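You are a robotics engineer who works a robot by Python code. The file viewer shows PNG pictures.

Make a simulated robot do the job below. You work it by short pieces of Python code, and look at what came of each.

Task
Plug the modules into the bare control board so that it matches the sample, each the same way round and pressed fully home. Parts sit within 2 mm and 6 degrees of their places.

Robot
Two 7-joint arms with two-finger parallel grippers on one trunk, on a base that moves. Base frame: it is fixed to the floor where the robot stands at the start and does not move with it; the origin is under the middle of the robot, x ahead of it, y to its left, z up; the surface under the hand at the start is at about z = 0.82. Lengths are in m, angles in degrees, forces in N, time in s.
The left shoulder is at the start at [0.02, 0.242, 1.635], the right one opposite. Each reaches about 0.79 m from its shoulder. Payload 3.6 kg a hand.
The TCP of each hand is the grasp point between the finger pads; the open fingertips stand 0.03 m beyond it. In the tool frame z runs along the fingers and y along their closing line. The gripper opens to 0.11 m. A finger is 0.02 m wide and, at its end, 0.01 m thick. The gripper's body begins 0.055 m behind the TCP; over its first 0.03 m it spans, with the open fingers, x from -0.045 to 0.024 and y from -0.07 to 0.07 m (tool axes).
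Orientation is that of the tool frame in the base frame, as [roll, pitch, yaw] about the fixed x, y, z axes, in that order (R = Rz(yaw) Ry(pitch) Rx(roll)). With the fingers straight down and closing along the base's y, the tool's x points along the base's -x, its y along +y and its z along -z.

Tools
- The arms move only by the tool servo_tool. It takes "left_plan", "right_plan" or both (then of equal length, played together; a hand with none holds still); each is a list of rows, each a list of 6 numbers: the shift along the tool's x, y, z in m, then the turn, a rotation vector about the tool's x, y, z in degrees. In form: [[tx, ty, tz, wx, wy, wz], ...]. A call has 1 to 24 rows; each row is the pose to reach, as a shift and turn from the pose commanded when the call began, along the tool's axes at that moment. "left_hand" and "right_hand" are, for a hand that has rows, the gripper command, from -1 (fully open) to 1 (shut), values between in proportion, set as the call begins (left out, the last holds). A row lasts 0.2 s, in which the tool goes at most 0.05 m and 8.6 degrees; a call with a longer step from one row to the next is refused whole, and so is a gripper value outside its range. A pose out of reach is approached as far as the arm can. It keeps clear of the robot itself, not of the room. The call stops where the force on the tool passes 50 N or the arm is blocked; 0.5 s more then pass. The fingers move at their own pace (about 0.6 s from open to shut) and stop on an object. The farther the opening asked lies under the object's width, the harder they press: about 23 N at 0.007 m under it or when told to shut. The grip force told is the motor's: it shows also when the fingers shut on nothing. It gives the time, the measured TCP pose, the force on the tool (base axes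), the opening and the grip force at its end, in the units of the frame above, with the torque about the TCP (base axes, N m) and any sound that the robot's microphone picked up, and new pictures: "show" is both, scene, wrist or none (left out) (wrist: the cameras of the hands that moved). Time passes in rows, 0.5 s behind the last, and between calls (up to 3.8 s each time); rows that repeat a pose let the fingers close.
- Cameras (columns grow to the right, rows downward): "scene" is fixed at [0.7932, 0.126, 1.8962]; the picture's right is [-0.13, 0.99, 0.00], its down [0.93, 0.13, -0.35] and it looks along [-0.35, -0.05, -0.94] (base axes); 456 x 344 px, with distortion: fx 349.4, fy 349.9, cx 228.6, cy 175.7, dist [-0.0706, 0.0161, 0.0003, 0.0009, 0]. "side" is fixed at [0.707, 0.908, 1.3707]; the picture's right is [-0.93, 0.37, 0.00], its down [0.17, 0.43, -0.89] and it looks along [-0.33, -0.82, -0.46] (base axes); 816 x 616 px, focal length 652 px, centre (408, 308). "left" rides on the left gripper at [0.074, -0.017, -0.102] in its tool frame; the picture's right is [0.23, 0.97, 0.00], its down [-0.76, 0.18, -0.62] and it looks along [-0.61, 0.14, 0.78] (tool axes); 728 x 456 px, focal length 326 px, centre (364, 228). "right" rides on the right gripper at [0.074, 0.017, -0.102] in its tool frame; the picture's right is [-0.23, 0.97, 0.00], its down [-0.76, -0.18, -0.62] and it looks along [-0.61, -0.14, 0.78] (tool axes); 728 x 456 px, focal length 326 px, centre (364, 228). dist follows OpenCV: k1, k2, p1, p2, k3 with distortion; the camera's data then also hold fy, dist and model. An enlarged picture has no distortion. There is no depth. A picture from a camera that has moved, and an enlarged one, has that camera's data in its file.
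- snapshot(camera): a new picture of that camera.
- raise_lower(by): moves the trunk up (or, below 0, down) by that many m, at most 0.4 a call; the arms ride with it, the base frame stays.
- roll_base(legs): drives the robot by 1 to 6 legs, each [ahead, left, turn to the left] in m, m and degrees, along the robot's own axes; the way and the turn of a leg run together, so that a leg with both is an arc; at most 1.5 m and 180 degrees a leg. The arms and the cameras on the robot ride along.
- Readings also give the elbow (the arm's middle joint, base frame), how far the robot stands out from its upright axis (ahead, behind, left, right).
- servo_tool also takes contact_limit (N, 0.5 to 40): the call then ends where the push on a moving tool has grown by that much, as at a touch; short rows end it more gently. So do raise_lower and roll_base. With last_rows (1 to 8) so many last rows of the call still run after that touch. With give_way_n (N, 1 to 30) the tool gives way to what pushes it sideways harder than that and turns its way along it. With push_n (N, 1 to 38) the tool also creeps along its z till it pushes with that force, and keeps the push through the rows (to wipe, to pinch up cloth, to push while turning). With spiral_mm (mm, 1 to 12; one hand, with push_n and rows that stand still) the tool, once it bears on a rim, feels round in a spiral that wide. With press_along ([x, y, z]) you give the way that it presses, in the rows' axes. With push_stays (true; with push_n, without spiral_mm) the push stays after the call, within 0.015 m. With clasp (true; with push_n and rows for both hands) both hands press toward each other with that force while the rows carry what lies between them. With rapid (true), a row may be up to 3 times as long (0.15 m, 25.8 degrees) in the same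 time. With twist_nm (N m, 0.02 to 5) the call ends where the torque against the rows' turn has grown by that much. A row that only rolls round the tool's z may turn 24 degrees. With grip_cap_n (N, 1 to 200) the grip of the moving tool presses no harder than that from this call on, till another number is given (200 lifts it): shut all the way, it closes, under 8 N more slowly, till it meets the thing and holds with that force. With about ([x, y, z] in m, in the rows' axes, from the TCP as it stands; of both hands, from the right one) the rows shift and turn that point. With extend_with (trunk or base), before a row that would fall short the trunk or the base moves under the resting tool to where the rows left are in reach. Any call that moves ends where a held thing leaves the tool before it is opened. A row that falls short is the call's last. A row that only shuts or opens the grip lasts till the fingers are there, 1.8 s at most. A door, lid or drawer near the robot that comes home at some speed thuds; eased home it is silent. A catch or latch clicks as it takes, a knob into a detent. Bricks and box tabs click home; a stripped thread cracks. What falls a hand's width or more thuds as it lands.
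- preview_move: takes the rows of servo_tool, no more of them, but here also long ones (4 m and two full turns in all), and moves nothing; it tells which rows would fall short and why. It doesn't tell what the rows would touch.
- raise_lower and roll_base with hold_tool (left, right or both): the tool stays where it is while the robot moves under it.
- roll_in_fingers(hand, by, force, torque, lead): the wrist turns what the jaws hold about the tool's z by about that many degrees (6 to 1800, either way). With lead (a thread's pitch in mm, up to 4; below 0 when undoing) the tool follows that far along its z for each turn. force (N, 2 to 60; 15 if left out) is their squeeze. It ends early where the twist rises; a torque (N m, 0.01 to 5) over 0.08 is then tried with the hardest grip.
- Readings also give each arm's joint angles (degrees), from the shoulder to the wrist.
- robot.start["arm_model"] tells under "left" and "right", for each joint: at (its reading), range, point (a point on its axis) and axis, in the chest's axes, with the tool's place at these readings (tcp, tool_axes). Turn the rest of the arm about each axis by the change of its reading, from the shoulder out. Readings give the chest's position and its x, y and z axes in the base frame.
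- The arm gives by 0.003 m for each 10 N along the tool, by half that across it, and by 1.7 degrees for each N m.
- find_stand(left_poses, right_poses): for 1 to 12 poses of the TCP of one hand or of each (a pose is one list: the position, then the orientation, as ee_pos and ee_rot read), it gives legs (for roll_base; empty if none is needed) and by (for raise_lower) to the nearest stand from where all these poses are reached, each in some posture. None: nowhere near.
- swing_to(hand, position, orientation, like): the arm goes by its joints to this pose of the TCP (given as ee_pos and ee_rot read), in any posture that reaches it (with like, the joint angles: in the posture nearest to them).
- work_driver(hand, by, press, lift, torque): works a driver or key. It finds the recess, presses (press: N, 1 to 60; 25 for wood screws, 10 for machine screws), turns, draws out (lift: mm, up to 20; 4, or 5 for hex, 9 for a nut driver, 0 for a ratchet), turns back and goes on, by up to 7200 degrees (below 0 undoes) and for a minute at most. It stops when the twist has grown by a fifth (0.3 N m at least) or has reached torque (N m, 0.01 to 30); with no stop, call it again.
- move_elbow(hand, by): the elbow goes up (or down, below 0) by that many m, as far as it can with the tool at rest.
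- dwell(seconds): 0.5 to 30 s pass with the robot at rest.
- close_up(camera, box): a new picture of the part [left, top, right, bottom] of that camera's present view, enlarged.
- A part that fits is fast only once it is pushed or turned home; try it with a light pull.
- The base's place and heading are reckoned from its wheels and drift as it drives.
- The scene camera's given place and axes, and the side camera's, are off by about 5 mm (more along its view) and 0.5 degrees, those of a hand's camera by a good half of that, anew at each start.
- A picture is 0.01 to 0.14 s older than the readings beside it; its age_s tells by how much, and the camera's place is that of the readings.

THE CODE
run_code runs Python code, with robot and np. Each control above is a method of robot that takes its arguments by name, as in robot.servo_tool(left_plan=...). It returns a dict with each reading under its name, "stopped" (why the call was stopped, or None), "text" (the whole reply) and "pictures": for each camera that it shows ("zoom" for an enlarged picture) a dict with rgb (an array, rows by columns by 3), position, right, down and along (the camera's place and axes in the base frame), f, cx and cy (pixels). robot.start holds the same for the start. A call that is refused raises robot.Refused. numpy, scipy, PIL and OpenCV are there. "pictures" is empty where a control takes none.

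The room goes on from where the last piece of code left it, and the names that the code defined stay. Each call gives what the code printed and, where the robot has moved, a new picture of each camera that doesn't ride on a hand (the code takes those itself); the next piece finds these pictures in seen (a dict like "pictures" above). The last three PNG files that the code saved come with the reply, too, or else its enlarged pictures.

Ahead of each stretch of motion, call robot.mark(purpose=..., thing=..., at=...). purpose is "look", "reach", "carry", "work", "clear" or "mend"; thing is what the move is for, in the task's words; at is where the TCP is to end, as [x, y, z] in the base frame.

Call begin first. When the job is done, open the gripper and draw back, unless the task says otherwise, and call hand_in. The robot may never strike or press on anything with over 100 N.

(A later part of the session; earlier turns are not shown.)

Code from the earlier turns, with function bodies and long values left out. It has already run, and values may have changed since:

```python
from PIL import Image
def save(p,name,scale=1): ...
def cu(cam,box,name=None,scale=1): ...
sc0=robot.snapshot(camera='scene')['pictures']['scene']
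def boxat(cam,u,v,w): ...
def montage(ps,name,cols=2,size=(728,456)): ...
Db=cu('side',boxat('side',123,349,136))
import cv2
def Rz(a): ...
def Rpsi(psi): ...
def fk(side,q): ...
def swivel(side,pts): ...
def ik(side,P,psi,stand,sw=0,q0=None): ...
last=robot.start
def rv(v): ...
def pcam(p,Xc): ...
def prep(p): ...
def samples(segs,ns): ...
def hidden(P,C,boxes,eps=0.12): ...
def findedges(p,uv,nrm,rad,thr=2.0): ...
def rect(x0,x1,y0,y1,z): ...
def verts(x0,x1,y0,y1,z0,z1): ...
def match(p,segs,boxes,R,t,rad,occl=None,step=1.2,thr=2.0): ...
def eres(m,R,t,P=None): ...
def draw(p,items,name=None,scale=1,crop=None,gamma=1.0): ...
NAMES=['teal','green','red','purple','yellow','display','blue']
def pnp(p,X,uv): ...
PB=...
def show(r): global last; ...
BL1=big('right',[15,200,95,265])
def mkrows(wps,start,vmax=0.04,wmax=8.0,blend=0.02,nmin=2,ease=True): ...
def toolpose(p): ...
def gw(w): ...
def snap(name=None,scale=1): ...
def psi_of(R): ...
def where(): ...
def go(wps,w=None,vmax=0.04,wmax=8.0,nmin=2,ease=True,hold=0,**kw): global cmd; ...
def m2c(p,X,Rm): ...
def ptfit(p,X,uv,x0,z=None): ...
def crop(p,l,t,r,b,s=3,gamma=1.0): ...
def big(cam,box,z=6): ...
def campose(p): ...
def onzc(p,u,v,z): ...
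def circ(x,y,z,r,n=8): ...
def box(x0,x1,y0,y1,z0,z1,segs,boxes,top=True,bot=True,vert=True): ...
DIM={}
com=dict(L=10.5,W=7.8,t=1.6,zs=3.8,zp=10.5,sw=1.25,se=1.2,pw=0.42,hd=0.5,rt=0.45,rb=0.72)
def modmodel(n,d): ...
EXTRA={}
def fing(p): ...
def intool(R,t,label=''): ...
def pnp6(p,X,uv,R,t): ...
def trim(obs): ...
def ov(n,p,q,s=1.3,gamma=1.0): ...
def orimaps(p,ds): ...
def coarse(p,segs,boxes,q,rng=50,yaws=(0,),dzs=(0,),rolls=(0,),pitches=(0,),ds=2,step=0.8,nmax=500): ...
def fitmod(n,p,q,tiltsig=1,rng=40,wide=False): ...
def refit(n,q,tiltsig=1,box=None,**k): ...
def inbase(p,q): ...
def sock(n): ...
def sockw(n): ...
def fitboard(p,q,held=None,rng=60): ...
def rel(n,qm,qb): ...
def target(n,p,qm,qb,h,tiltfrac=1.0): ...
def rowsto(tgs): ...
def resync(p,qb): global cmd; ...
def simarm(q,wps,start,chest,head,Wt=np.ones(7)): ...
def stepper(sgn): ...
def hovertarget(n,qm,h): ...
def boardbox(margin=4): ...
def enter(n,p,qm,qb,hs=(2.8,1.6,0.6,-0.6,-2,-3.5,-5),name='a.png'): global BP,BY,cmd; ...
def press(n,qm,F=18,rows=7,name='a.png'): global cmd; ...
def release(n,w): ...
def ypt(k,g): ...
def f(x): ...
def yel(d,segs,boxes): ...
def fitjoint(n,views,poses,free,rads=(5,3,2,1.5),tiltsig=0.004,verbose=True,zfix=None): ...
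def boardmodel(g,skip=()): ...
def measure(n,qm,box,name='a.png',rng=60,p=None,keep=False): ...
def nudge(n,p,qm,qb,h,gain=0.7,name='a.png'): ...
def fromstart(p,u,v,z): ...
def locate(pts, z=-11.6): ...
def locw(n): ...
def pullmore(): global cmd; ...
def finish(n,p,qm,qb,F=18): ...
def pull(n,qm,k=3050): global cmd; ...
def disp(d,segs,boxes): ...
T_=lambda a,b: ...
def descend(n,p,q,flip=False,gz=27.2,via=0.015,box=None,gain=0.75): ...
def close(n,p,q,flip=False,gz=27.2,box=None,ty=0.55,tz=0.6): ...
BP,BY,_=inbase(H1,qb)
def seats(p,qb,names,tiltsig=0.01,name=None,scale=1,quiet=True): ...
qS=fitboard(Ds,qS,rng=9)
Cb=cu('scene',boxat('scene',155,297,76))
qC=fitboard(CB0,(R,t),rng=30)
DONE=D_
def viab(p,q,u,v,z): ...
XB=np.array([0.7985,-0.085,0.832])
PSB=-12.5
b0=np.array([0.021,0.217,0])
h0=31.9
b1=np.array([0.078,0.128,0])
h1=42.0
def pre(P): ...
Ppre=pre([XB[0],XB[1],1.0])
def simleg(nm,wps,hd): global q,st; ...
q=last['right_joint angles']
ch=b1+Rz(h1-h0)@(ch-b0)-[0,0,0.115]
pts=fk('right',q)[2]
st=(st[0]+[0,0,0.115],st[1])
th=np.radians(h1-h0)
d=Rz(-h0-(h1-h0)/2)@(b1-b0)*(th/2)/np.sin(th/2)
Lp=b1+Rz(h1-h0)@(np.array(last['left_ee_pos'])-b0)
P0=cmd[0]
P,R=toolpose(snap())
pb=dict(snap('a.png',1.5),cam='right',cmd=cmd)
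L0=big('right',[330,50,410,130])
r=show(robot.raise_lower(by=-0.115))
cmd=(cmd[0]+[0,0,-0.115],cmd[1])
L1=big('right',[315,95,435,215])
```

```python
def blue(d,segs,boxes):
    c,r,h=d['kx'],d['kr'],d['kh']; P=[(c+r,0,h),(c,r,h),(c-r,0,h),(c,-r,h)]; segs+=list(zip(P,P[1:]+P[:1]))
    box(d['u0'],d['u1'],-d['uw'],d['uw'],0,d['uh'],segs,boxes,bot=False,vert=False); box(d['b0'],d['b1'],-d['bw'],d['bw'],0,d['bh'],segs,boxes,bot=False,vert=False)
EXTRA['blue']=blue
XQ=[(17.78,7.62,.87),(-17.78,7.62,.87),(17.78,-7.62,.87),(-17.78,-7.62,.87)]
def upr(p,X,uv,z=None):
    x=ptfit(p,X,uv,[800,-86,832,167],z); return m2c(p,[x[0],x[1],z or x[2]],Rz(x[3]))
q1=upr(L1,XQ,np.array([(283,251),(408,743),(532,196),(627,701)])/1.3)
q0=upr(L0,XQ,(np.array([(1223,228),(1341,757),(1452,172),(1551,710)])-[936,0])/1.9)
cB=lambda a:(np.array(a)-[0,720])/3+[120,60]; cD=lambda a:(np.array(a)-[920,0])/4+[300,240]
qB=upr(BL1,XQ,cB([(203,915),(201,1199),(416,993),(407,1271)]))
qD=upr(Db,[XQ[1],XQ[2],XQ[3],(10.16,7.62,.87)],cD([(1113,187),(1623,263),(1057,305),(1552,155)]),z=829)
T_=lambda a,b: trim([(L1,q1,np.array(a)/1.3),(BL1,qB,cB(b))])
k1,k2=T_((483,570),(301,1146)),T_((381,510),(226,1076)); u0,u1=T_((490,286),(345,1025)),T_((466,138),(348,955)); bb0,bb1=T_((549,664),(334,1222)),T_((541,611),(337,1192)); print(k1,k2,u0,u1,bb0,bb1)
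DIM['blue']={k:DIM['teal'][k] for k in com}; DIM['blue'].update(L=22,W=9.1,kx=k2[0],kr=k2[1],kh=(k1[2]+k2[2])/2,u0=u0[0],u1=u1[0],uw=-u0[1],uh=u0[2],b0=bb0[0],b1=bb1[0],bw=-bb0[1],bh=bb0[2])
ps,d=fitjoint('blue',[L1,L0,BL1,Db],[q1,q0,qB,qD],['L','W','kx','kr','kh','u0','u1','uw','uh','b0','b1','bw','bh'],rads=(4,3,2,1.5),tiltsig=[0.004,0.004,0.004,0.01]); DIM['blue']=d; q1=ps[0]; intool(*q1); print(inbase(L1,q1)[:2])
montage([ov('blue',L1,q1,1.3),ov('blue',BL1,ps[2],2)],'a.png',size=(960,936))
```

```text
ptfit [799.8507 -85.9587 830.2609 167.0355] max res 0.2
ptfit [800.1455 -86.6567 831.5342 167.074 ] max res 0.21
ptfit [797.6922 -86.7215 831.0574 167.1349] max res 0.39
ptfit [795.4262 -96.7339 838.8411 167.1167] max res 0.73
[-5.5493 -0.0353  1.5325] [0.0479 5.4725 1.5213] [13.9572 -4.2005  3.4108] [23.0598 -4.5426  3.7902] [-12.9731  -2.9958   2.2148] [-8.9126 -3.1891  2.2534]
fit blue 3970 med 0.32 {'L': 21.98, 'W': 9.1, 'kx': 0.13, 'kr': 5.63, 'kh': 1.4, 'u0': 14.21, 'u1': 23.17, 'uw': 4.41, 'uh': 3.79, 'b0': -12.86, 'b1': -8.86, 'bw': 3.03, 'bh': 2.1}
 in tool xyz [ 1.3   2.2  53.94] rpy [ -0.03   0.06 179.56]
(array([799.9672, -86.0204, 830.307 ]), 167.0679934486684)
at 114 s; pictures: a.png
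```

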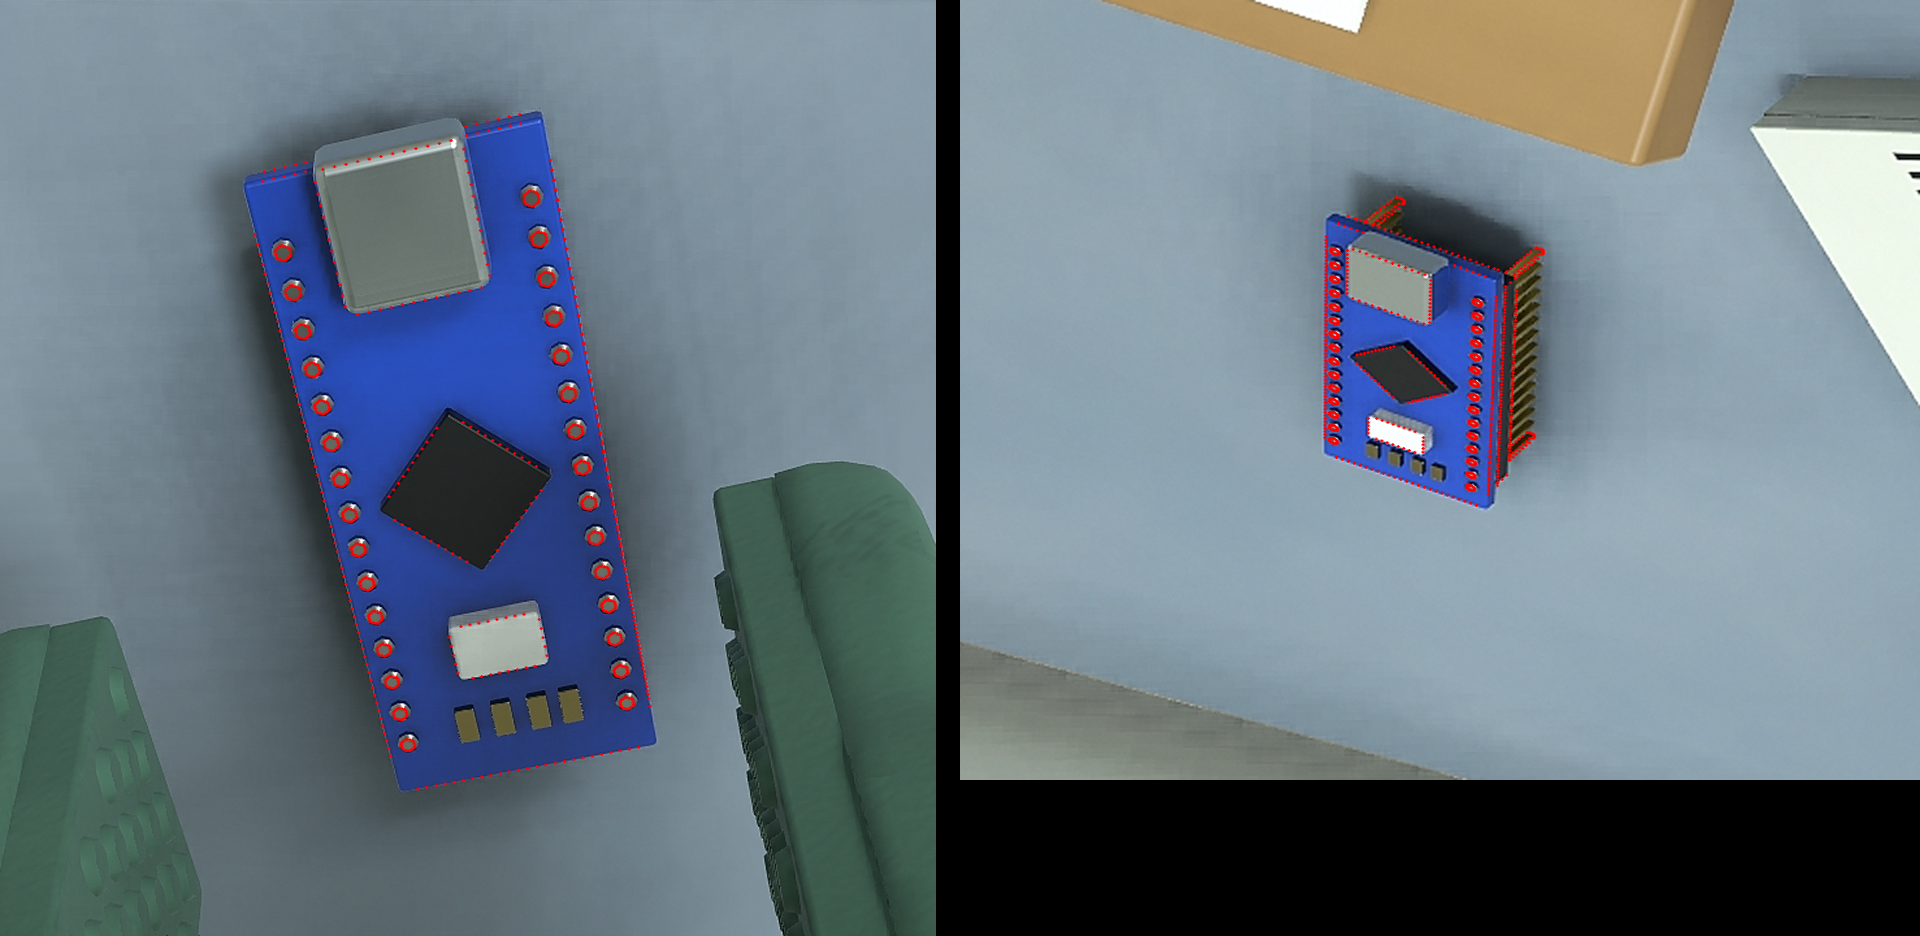

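```python
LB=[315,118,435,242]
L2,q=descend('blue',L1,q1,flip=True,gz=27.7,box=LB)
L3,qm=close('blue',L2,q,flip=True,gz=27.5,box=LB,ty=0.7)
```

```text
t 115.4 stopped: None | pos [0.796, -0.0895, 0.8568] rot [179.9, -0.2, 167.2] F [0.0, 0.4, 0.3] T [0.0, 0.01, -0.01] w 0.0324 grip 0.1 
  q [29.1, 44.4, 14.6, 51.7, 67.9, -111.9, 56.1] elbow [0.5075, -0.1093, 1.064] base [0.0758, 0.1286, 41.8] chest [0.1007, 0.1509, 1.2554]
   ["right joints allow a turn about the tool's z of: [160.0, -230.0]"]
   tool(cam) [ 0.7983 -0.0877  0.8576] psi -12.99 z-axis [-0.0018  0.0027 -1.    ]  cmd-err mm [-1.8652 -1.0928 -0.4206]
  coarse 0.39 [0.0, 0.0, 0.0, 0.0, -22.0, 12.0]
fit blue 1028 med 0.26 {}
blue in tool xyz [ 0.54 -1.09 26.34] rpy [  -0.07    0.23 -179.98]
err [ 0.5378 -1.0928 -1.163 ]
t 116.0 stopped: None | pos [0.7963, -0.091, 0.8569] rot [179.9, -0.2, 167.2] F [0.0, -1.1, -0.4] T [0.02, -0.01, 0.0] w 0.0324 grip 0.0 
  q [28.5, 44.5, 14.9, 52.3, 68.2, -112.2, 56.4] elbow [0.5074, -0.1109, 1.0623] base [0.0758, 0.1286, 41.8] chest [0.1007, 0.1508, 1.2554]
   ["right joints allow a turn about the tool's z of: [160.0, -230.0]"]
   tool(cam) [ 0.7975 -0.0902  0.8581] psi -12.99 z-axis [-0.0012  0.0018 -1.    ]  cmd-err mm [-2.2503 -2.7989 -1.1138]
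  coarse 0.42 [0.0, 0.0, 0.0, 0.0, 16.0, 4.0]
fit blue 1000 med 0.26 {}
blue in tool xyz [-0.06  0.82 27.1 ] rpy [  -0.01    0.24 -179.98]
t 117.6 stopped: None | pos [0.7967, -0.0909, 0.8568] rot [-180.0, -0.2, 167.1] F [0.0, 0.0, 0.6] T [-0.03, -0.04, 0.02] w 0.0177 grip 5.6 
  q [28.8, 44.5, 14.8, 52.0, 68.1, -112.1, 56.2] elbow [0.5093, -0.1085, 1.0655] base [0.0758, 0.1286, 41.8] chest [0.1007, 0.1508, 1.2554]
   ["right joints allow a turn about the tool's z of: [160.0, -230.0]"]
  coarse 0.45 [0.0, 0.0, 0.0, 0.0, -12.0, 2.0]
fit blue 732 med 0.25 {}
blue in tool xyz [-0.04  0.   27.11] rpy [  0.11   0.37 179.92]
at 118 s; pictures: scene, side, a.png
```

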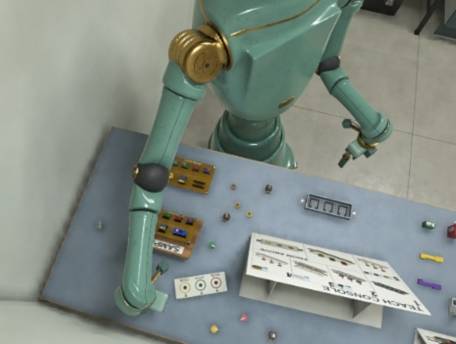

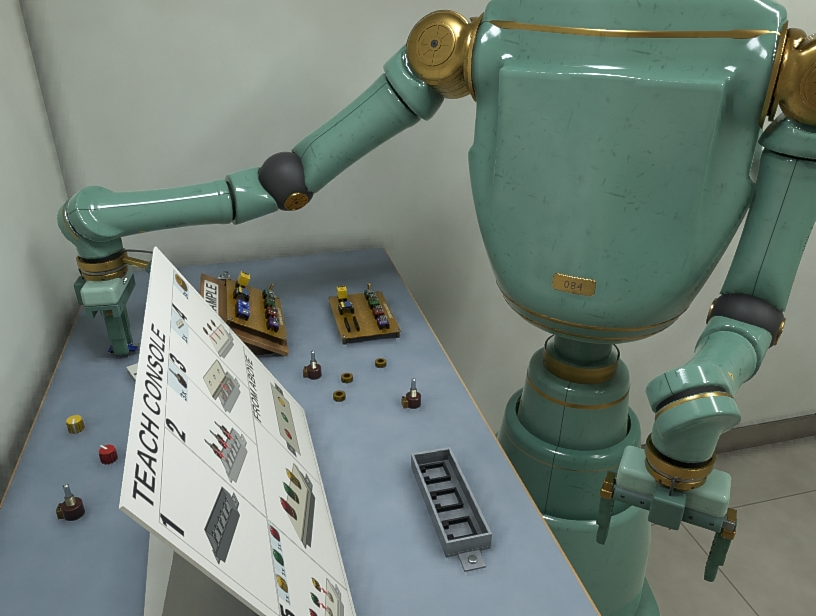

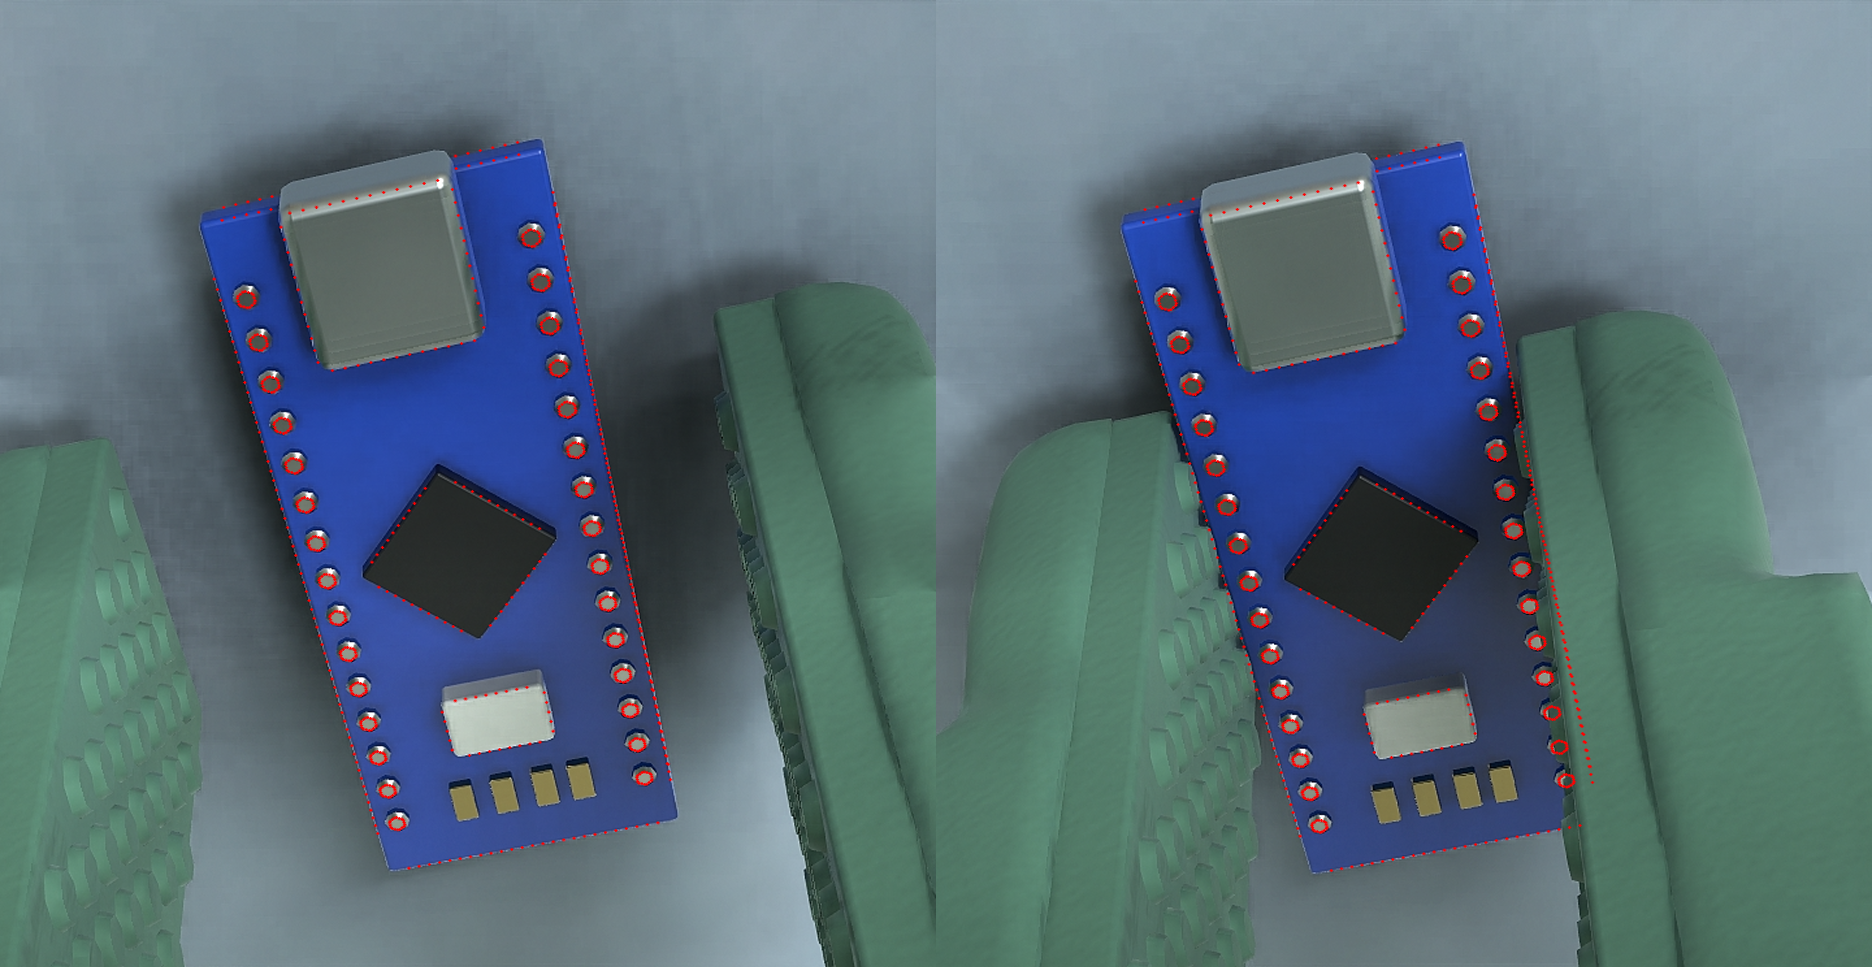

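```python
hv=hovertarget('blue',qm,10); print(hv[0],psi_of(hv[1]))
robot.mark(purpose='carry',thing='blue module',at=(hv[0]-[0,0,0.0162]).round(4).tolist())
z0=last['right_ee_pos'][2]; r=show(robot.raise_lower(by=0.125)); assert r['right_ee_pos'][2]-z0>0.118 and r['right_gripper_width']>0.016
cmd=(cmd[0]+[0,0,0.125],cmd[1]); where()
r=go([((0.56,-0.035,0.975),-75),(hv[0]+[0.01,0,0.035],BY-180),(hv[0]+[0,0,0.014],BY-180),hv],vmax=0.033,hold=2,grip_cap_n=200,right_hand=1.0)
H1,qm,qb=measure('blue',qm,boardbox(),rng=110)
```

```text
[ 0.4436 -0.0111  0.8909] -97.17042056092461
t 119.7 stopped: None | pos [0.7964, -0.0899, 0.9819] rot [179.9, -0.2, 167.2] F [-0.9, -0.1, 0.2] T [0.01, -0.01, 0.0] w 0.0177 grip 5.2 
  q [33.3, 42.1, 15.0, 43.6, 59.9, -109.2, 51.7] elbow [0.5103, -0.0971, 1.1992] base [0.0758, 0.1286, 41.8] chest [0.084, 0.1354, 1.3796]
   tool(cam) [ 0.7975 -0.091   0.9817] psi -13.13 z-axis [-0.0005  0.0022 -1.    ]  cmd-err mm [-2.2508 -3.6148 -2.4766]
t 123.4 stopped: None | pos [0.4413, -0.0139, 0.892] rot [179.9, -0.2, 82.8] F [0.4, -0.3, -0.8] T [0.0, 0.0, 0.03] w 0.0175 grip 22.8 
  q [-25.2, -4.3, 25.0, 120.8, 46.2, -115.7, 153.7] elbow [0.167, -0.1017, 1.0892] base [0.0758, 0.1286, 41.8] chest [0.0833, 0.1352, 1.3803]
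   ["right joints allow a turn about the tool's z of: [0.0, -360.0]"]
   tool(cam) [ 0.4414 -0.0159  0.8943] psi -97.14 z-axis [ 0.003   0.0042 -1.    ]  cmd-err mm [-2.1535 -4.8215  3.4503]
fit blue 692 med 0.25 {}
blue in tool xyz [-0.08 -0.01 27.22] rpy [  0.14   0.52 179.92]
  coarse 0.35 [0.0, 0.0, 0.0, 2.0, 6.0, -15.0]
board 370 0.28 [411.24 -49.94 839.97] [-0.13  0.08 82.47]
REL blue pin tips [ 0.83 -0.04 13.83] seat [ 0.84 -0.06 19.7 ] top [ 0.84 -0.07 23.69] rpy [0.15 0.07 0.29]
at 123 s; pictures: scene, side, a.png
```

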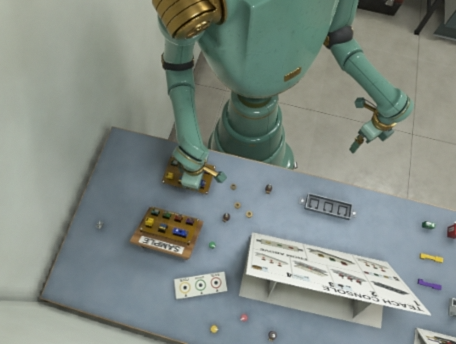

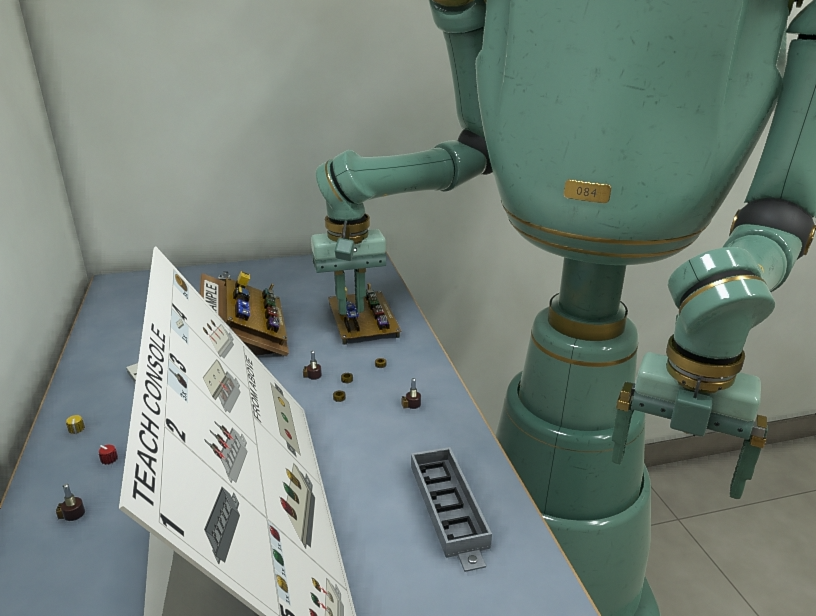

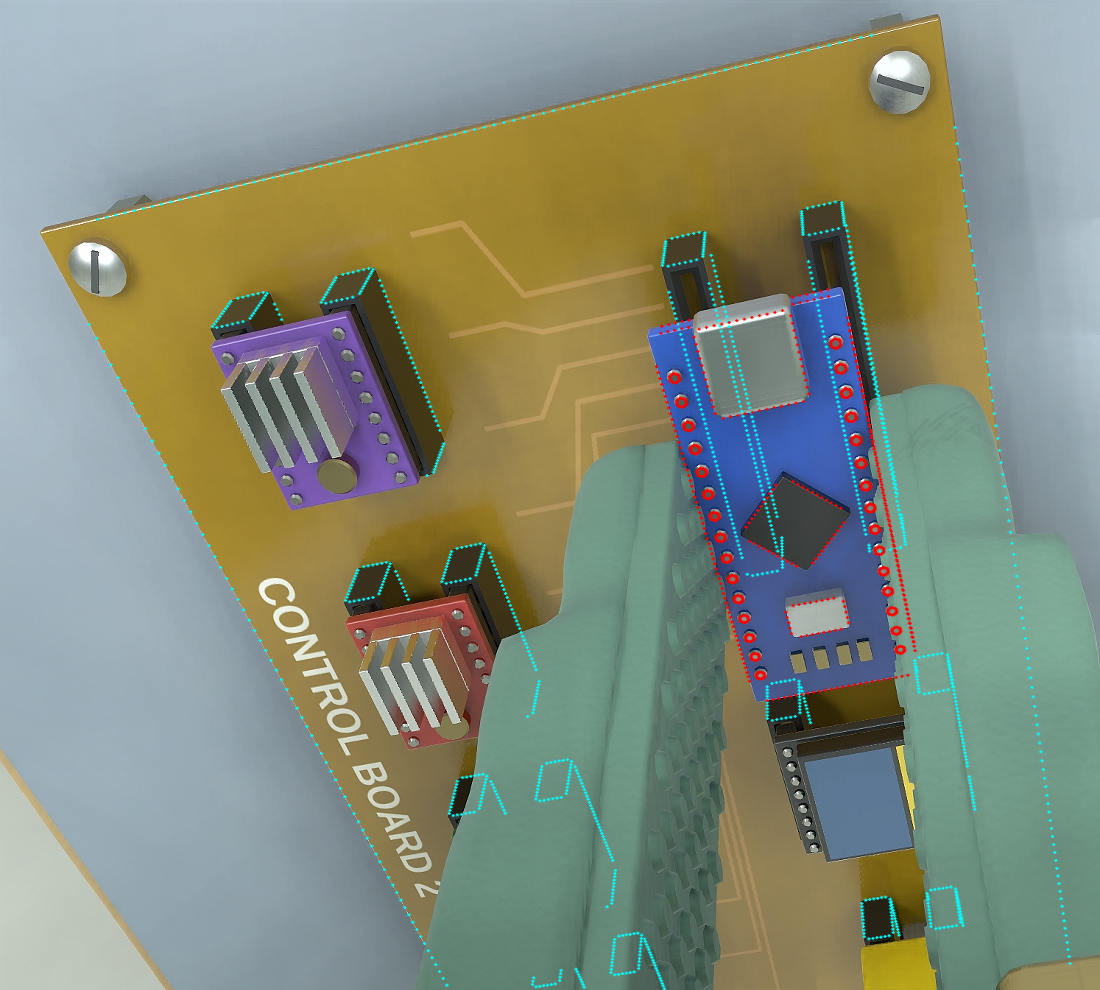

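```python
BP,BY,_=inbase(H1,qb)
H2,qm,qb=nudge('blue',H1,qm,qb,5.5,gain=0.7)
Dk=cu('side',boxat('side',365,315,136)); Image.fromarray(crop(Dk,220,200,460,440,4,0.7)).save('b.png')
```

```text
t 124.1 stopped: None | pos [0.4401, -0.0142, 0.8828] rot [179.9, -0.2, 82.9] F [-0.5, 0.2, -0.8] T [0.03, 0.0, 0.02] w 0.0175 grip 22.1 
  q [-25.4, -4.0, 24.4, 119.0, 44.8, -112.9, 152.6] elbow [0.1615, -0.1042, 1.0888] base [0.0758, 0.1286, 41.8] chest [0.0834, 0.1352, 1.3802]
   ["right joints allow a turn about the tool's z of: [0.0, -360.0]"]
   tool(cam) [ 0.441  -0.0148  0.884 ] psi -97.14 z-axis [ 0.0041  0.0042 -1.    ]  cmd-err mm [-2.4637 -3.1222  1.4491]
fit blue 674 med 0.25 {}
blue in tool xyz [-0.07 -0.01 27.19] rpy [  0.19   0.5  179.93]
  coarse 0.46 [0.0, 0.0, 0.0, 0.0, 6.0, 9.0]
board 344 0.27 [411.49 -50.5  841.  ] [-0.24  0.02 82.22]
REL blue pin tips [0.91 0.51 4.4 ] seat [ 0.92  0.48 10.27] top [ 0.92  0.47 14.26] rpy [0.21 0.07 0.33]
at 124 s; pictures: scene, side, a.png, b.png
```

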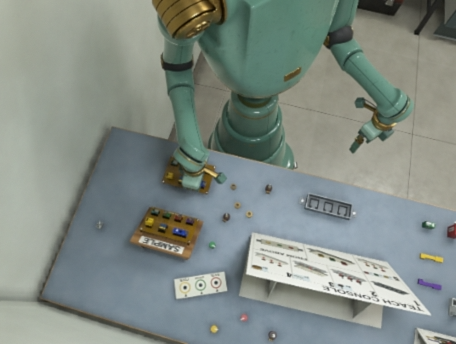

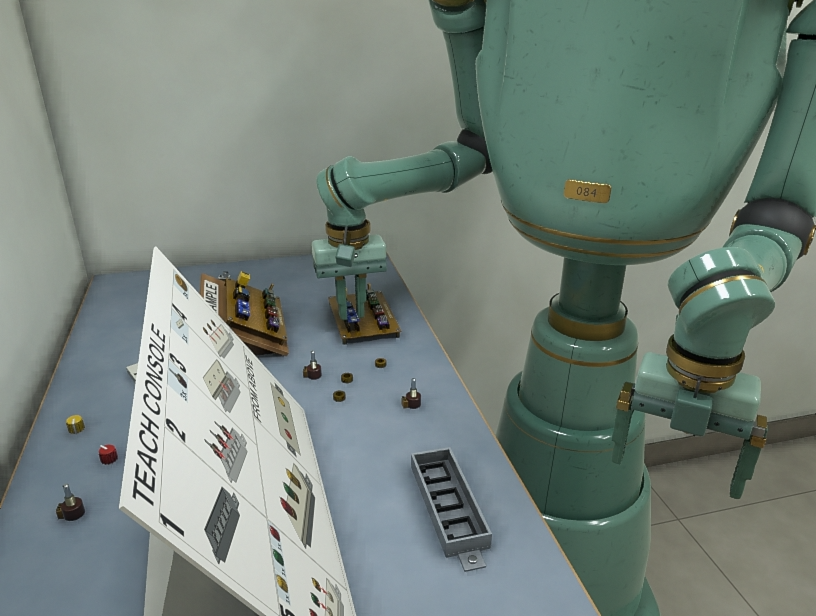

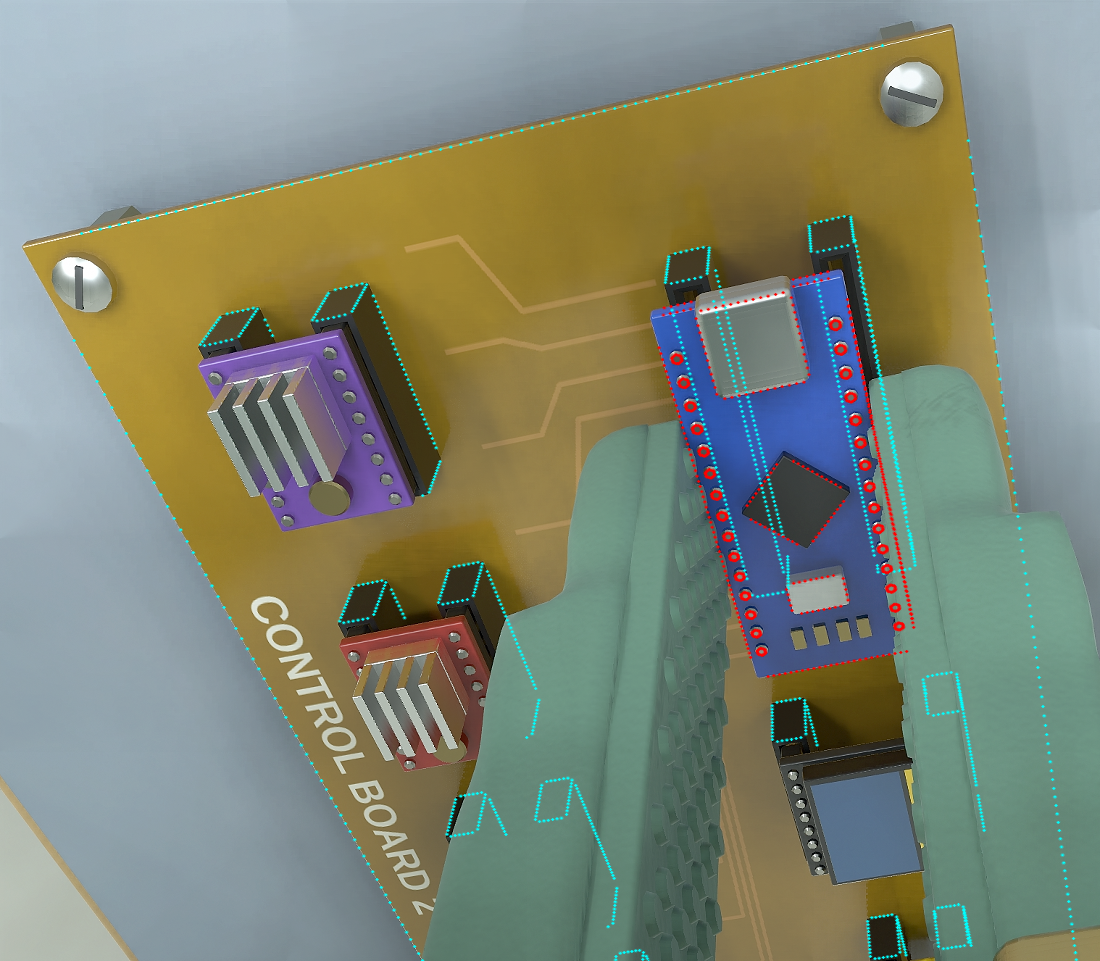

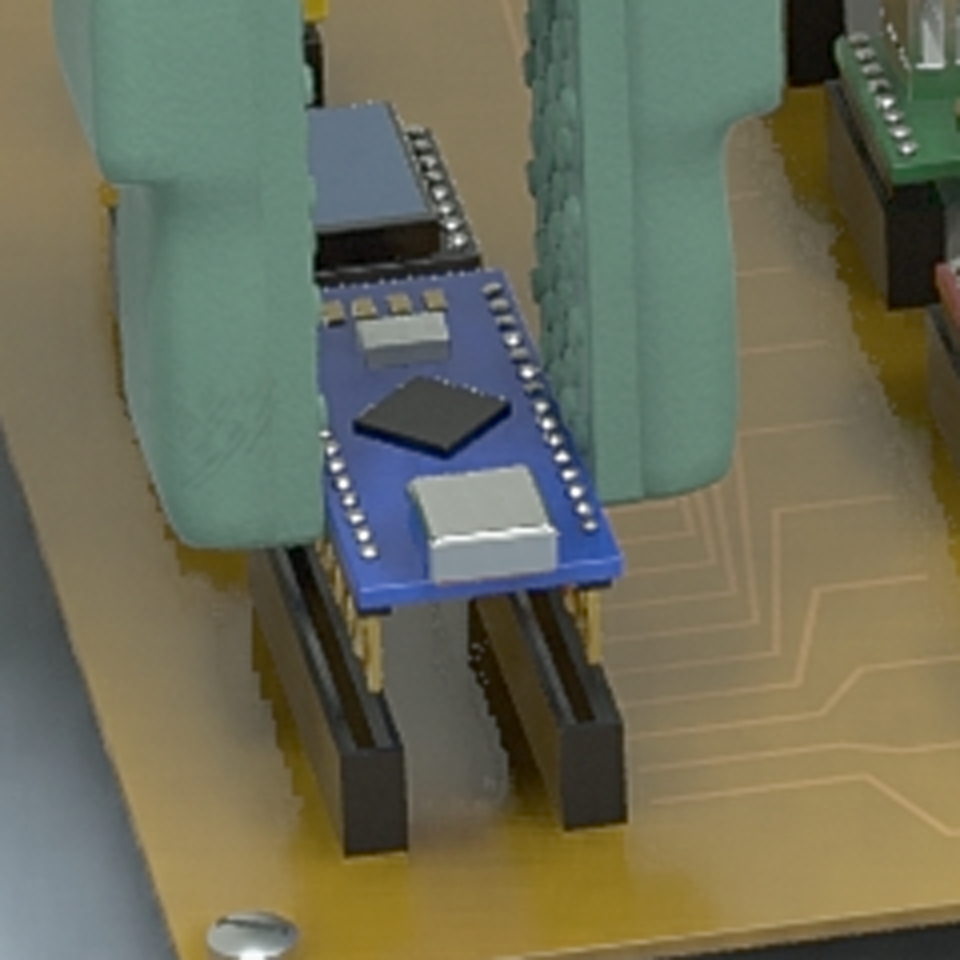

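```python
H2,qm,qb=enter('blue',H2,qm,qb,hs=(3,1.7,0.6,-0.6,-2,-3.5,-5))
tip=rel('blue',qm,qb)[2]
if abs(tip[0])<0.65 and abs(tip[1])<0.5 and tip[2]<-0.6: H3,qm,qb=press('blue',qm,F=20)
```

```text
t 125.9 stopped: stopped in row 7 (right hand): the force on the tool changed by as much as was asked; the commanded pose now lies on the row's line, as far along as the tool got | pos [0.4401, -0.0167, 0.8779] rot [179.9, -0.3, 82.5] F [-0.1, -0.2, 0.9] T [-0.03, 0.03, -0.01] w 0.0175 grip 22.9 
  q [-25.4, -3.9, 24.5, 117.8, 44.2, -111.3, 152.1] elbow [0.1675, -0.1038, 1.0898] base [0.0758, 0.1286, 41.8] chest [0.0831, 0.1352, 1.3802]
   ["right joints allow a turn about the tool's z of: [0.0, -360.0]", "stopped in row 7 (right hand): the force on the tool changed by as much as was asked; the commanded pose now lies on the row's line, as far along as the tool got"]
fit blue 705 med 0.25 {}
blue in tool xyz [-0.06 -0.01 27.19] rpy [  0.14   0.47 179.92]
  coarse 0.48 [0.0, 0.0, 0.0, 0.0, 0.0, -9.0]
board 343 0.25 [411.55 -49.38 839.75] [-0.44 -0.04 82.39]
REL blue pin tips [-0.67  0.1  -1.2 ] seat [-0.67  0.09  4.67] top [-0.67  0.08  8.66] rpy [ 0.16  0.03 -0.17]
REL blue pin tips [-0.67  0.1  -1.2 ] seat [-0.67  0.09  4.67] top [-0.67  0.08  8.66] rpy [ 0.16  0.03 -0.17]
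at 126 s; pictures: scene, side, a.png
```

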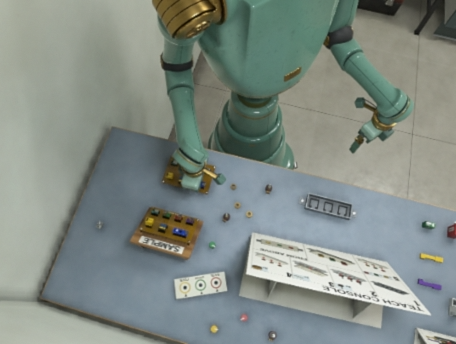

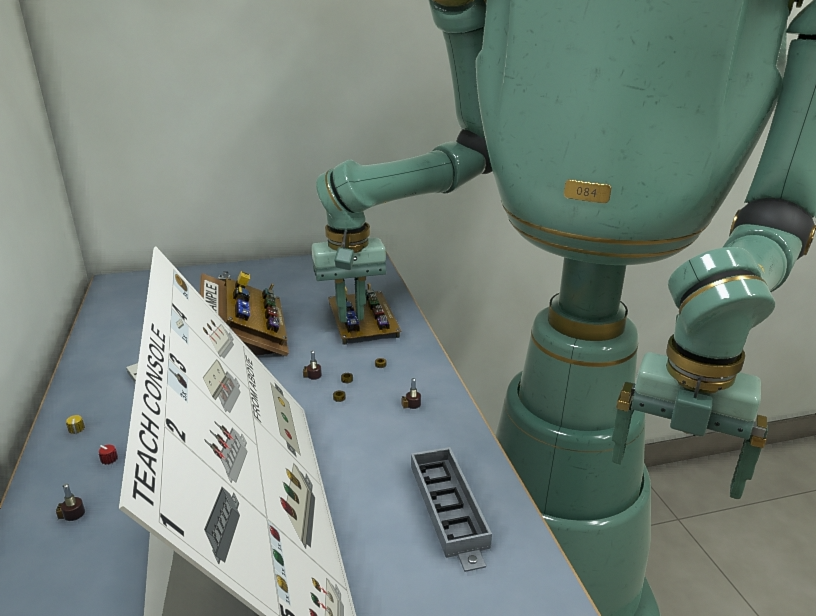

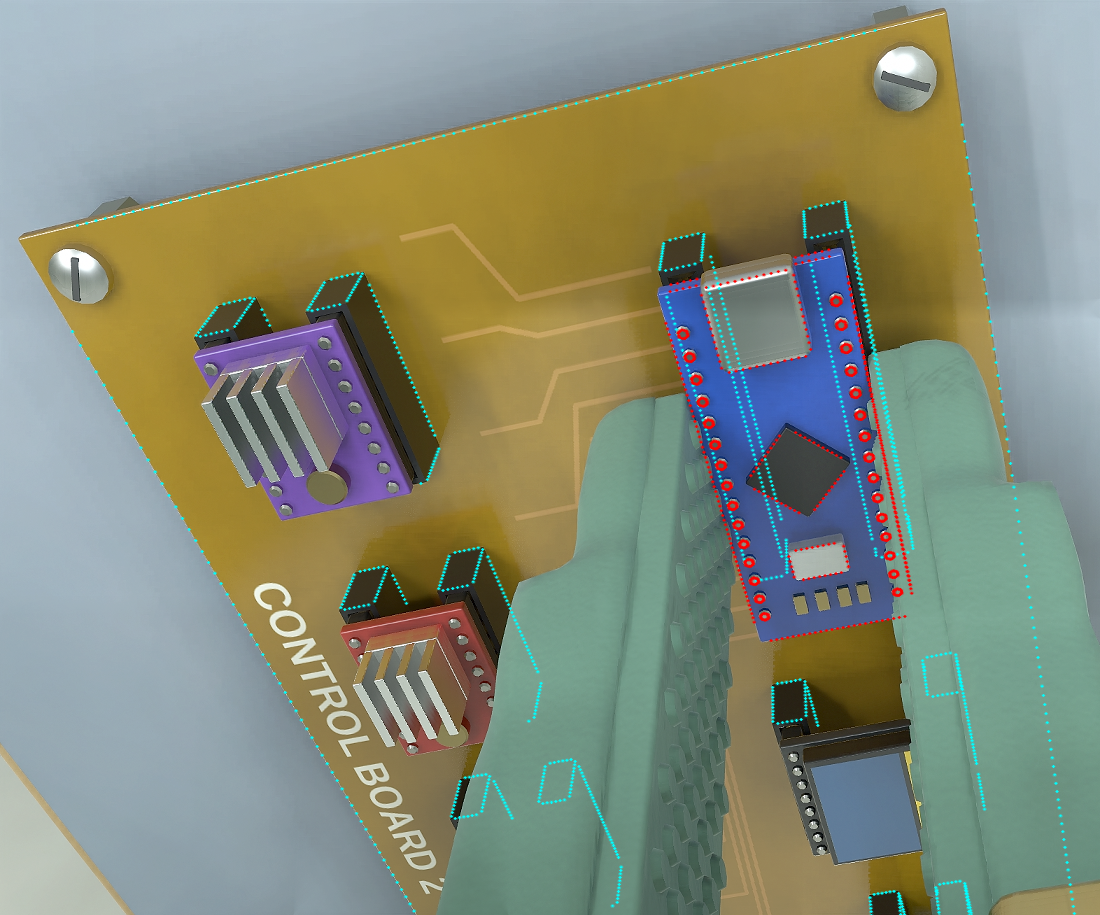

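```python
z0=last['right_ee_pos'][2]
r=show(robot.servo_tool(right_plan=[[0.0006,0,0,0,0,0]]*7,push_n=20)); cmd=(cmd[0]+[0,0,r['right_ee_pos'][2]-z0],cmd[1])
H3,qm,qb=measure('blue',qm,boardbox()); resync(H3,qb)
```

```text
t 127.5 stopped: None | pos [0.4401, -0.0155, 0.8717] rot [179.9, -0.2, 82.6] F [-4.0, -1.3, 19.3] T [-0.05, 0.21, 0.04] w 0.0176 grip 23.0 
  q [-25.0, -3.6, 24.2, 116.3, 43.3, -109.8, 151.4] elbow [0.1659, -0.1058, 1.0878] base [0.0758, 0.1285, 41.8] chest [0.081, 0.1364, 1.3804]
   ["right joints allow a turn about the tool's z of: [0.0, -360.0]", 'heard: snap']
fit blue 727 med 0.26 {}
blue in tool xyz [-0.02 -0.   26.77] rpy [  0.3    0.16 179.97]
  coarse 0.41 [0.0, 0.0, 0.0, 0.0, 3.0, 3.0]
board 295 0.26 [411.02 -50.57 839.5 ] [-0.44 -0.23 82.3 ]
REL blue pin tips [ 0.1   0.11 -6.66] seat [ 0.09  0.07 -0.79] top [0.09 0.05 3.2 ] rpy [ 0.31 -0.1  -0.03]
at 128 s; pictures: scene, side, a.png
```

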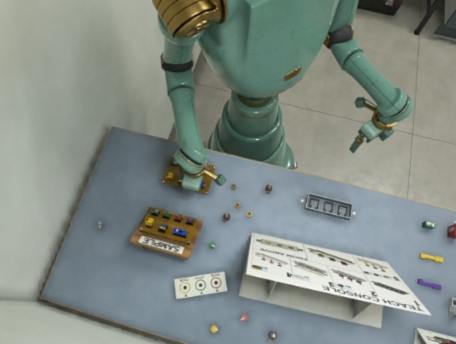

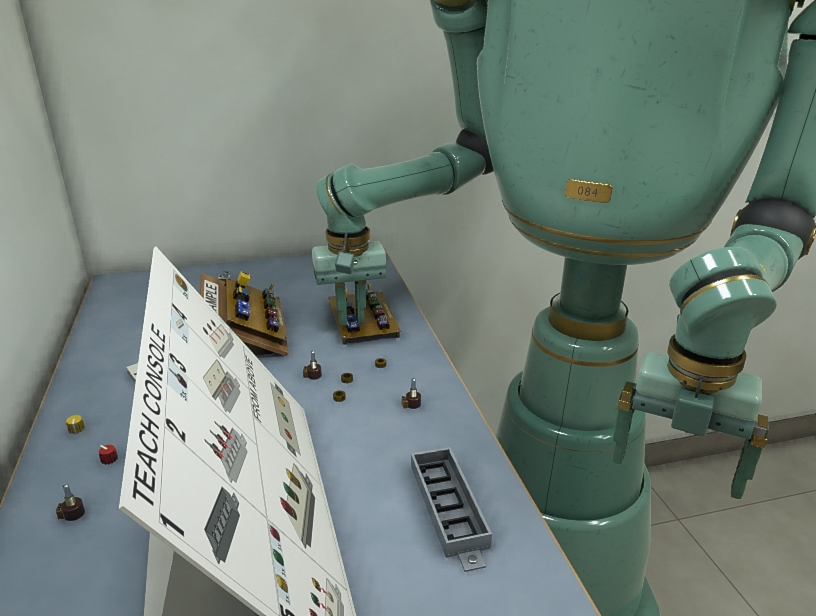

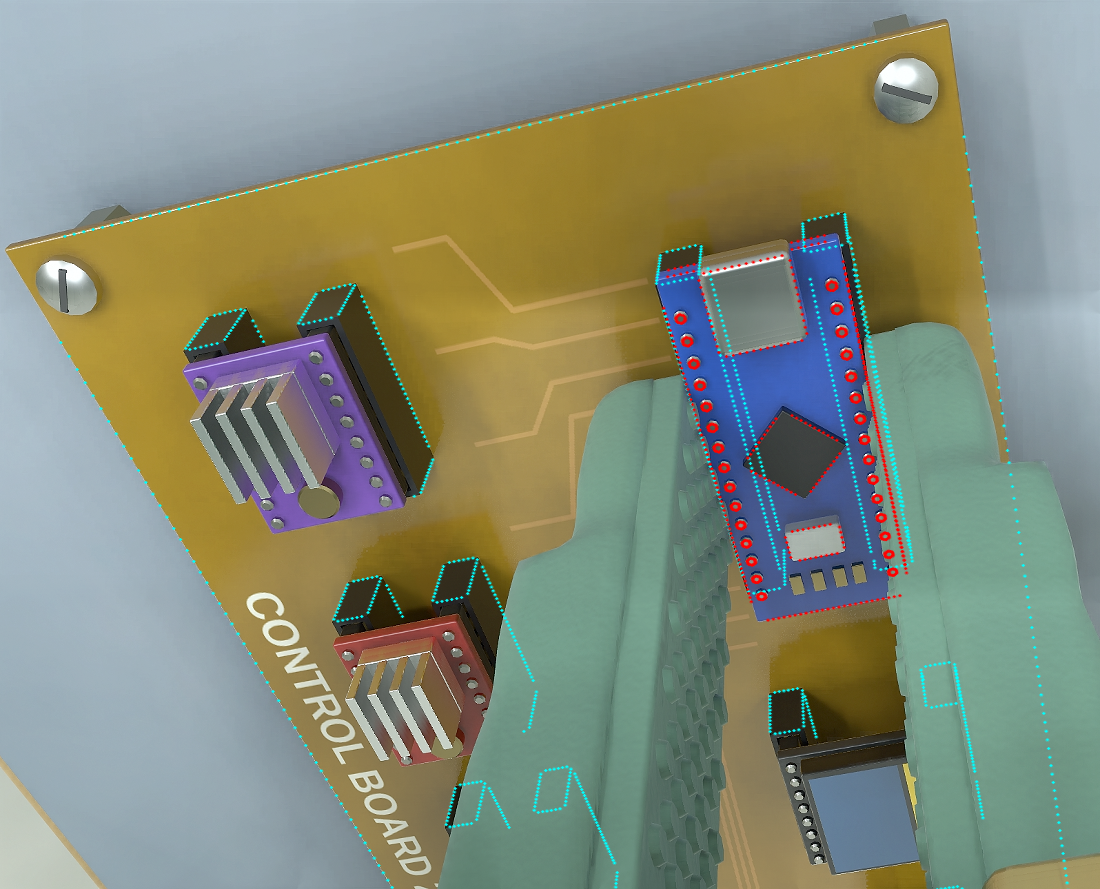

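```python
assert pull('blue',qm,k=2900)
DONE.append('blue'); robot.mark(purpose='clear',thing='blue module',at=(cmd[0]+[0,0,0.22]).round(4).tolist())
show(robot.servo_tool(right_plan=[[0]*6],right_hand=gw(0.044)))
r=show(robot.raise_lower(by=0.22)); cmd=(cmd[0]+[0,0,0.22],cmd[1])
De=cu('side',boxat('side',365,315,136)); Se=cu('side',boxat('side',250,305,136))
qe=fitboard(De,PB[1],rng=9); print('board shift mm',qe[0].T@(qe[1]-PB[1][1])); seats(De,qe,NAMES)
print('sample'); qs_=fitboard(Se,qS,rng=9); seats(Se,qs_,NAMES)
montage([Se,De],'a.png',size=(816,616))
Ce=big('scene',[125,145,225,265]); save(Ce,'b.png',1.6)
se=robot.snapshot(camera='scene')['pictures']['scene']; montage([cv2.resize(a['rgb'],None,fx=2,fy=2,interpolation=cv2.INTER_CUBIC) for a in(sc0,se)],'c.png',size=(912,688))
```

```text
t 128.4 stopped: None | pos [0.4402, -0.0155, 0.8719] rot [-179.9, -0.3, 82.5] F [-2.9, -0.5, -0.8] T [-0.02, 0.07, 0.0] w 0.0175 grip 23.2 
  q [-25.1, -3.9, 24.3, 116.6, 43.4, -110.2, 151.5] elbow [0.1688, -0.1021, 1.086] base [0.0759, 0.1286, 41.8] chest [0.0826, 0.1348, 1.3799]
   ["right joints allow a turn about the tool's z of: [0.0, -360.0]"]
fit blue 721 med 0.26 {}
blue in tool xyz [-0.03 -0.   26.78] rpy [  0.29   0.15 179.97]
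  coarse 0.48 [0.0, 0.0, 0.0, 0.0, 0.0, -3.0]
board 296 0.26 [411.26 -49.95 839.76] [-0.57 -0.2  82.33]
REL blue pin tips [ 0.09  0.11 -6.5 ] seat [ 0.07  0.07 -0.63] top [0.07 0.04 3.36] rpy [ 0.43 -0.14 -0.07]
t 128.7 stopped: None | pos [0.4401, -0.0156, 0.872] rot [-180.0, -0.4, 82.5] F [0.1, 1.1, -5.3] T [0.05, -0.02, 0.01] w 0.0175 grip 22.8 
  q [-25.1, -3.9, 24.3, 116.7, 43.3, -110.0, 151.4] elbow [0.1665, -0.1032, 1.089] base [0.0758, 0.1286, 41.8] chest [0.0828, 0.1347, 1.38]
   ["right joints allow a turn about the tool's z of: [0.0, -360.0]"]
t 129.7 stopped: None | pos [0.4404, -0.0154, 0.8719] rot [179.9, -0.3, 82.5] F [0.4, -0.2, -0.1] T [-0.01, 0.01, -0.02] w 0.0444 grip 0.1 
  q [-25.1, -3.9, 24.3, 116.6, 43.2, -109.8, 151.3] elbow [0.1665, -0.1032, 1.089] base [0.0758, 0.1286, 41.8] chest [0.0827, 0.1348, 1.3801]
   ["right joints allow a turn about the tool's z of: [0.0, -360.0]"]
t 132.9 stopped: None | pos [0.4394, -0.0152, 1.094] rot [179.5, -0.4, 82.5] F [0.8, 0.4, 0.6] T [0.06, 0.0, 0.02] w 0.0444 grip 0.1 
  q [-25.2, -3.8, 24.0, 115.9, 42.7, -110.3, 151.8] elbow [0.1669, -0.1035, 1.3059] base [0.0758, 0.1286, 41.8] chest [0.0745, 0.1281, 1.5987]
  coarse 0.45 [0.0, 0.0, 0.0, -2.0, 0.0, 0.0]
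board 698 0.24 [406.01 -50.91 845.  ] [-0.15  0.09 82.53]
board shift mm [0.0257 0.0951 0.0773]
teal [-0.   -0.01  3.54] 695 0.45
green [-0.   -0.    3.32] 816 0.47
red [0.03 0.05 3.43] 702 0.41
purple [0.02 0.02 3.28] 672 0.49
yellow [-0.02 -0.03  3.65] 314 0.26
display [0.01 0.01 3.45] 748 0.25
blue [0.01 0.03 3.36] 1076 0.25
sample
  coarse 0.42 [0.0, 0.0, 0.0, -2.0, 0.0, 0.0]
board 700 0.21 [579.91 -73.37 878.58] [-30.13   0.    82.55]
teal [0.   0.   3.82] 635 0.42
green [0.04 0.05 3.81] 806 0.36
red [0.04 0.04 3.78] 687 0.4
purple [0.04 0.04 3.71] 645 0.38
yellow [0.   0.01 3.97] 417 0.29
display [0.01 0.01 3.9 ] 726 0.45
blue [0.01 0.02 3.68] 1040 0.29
at 133 s; pictures: scene, side, a.png, b.png, c.png
```

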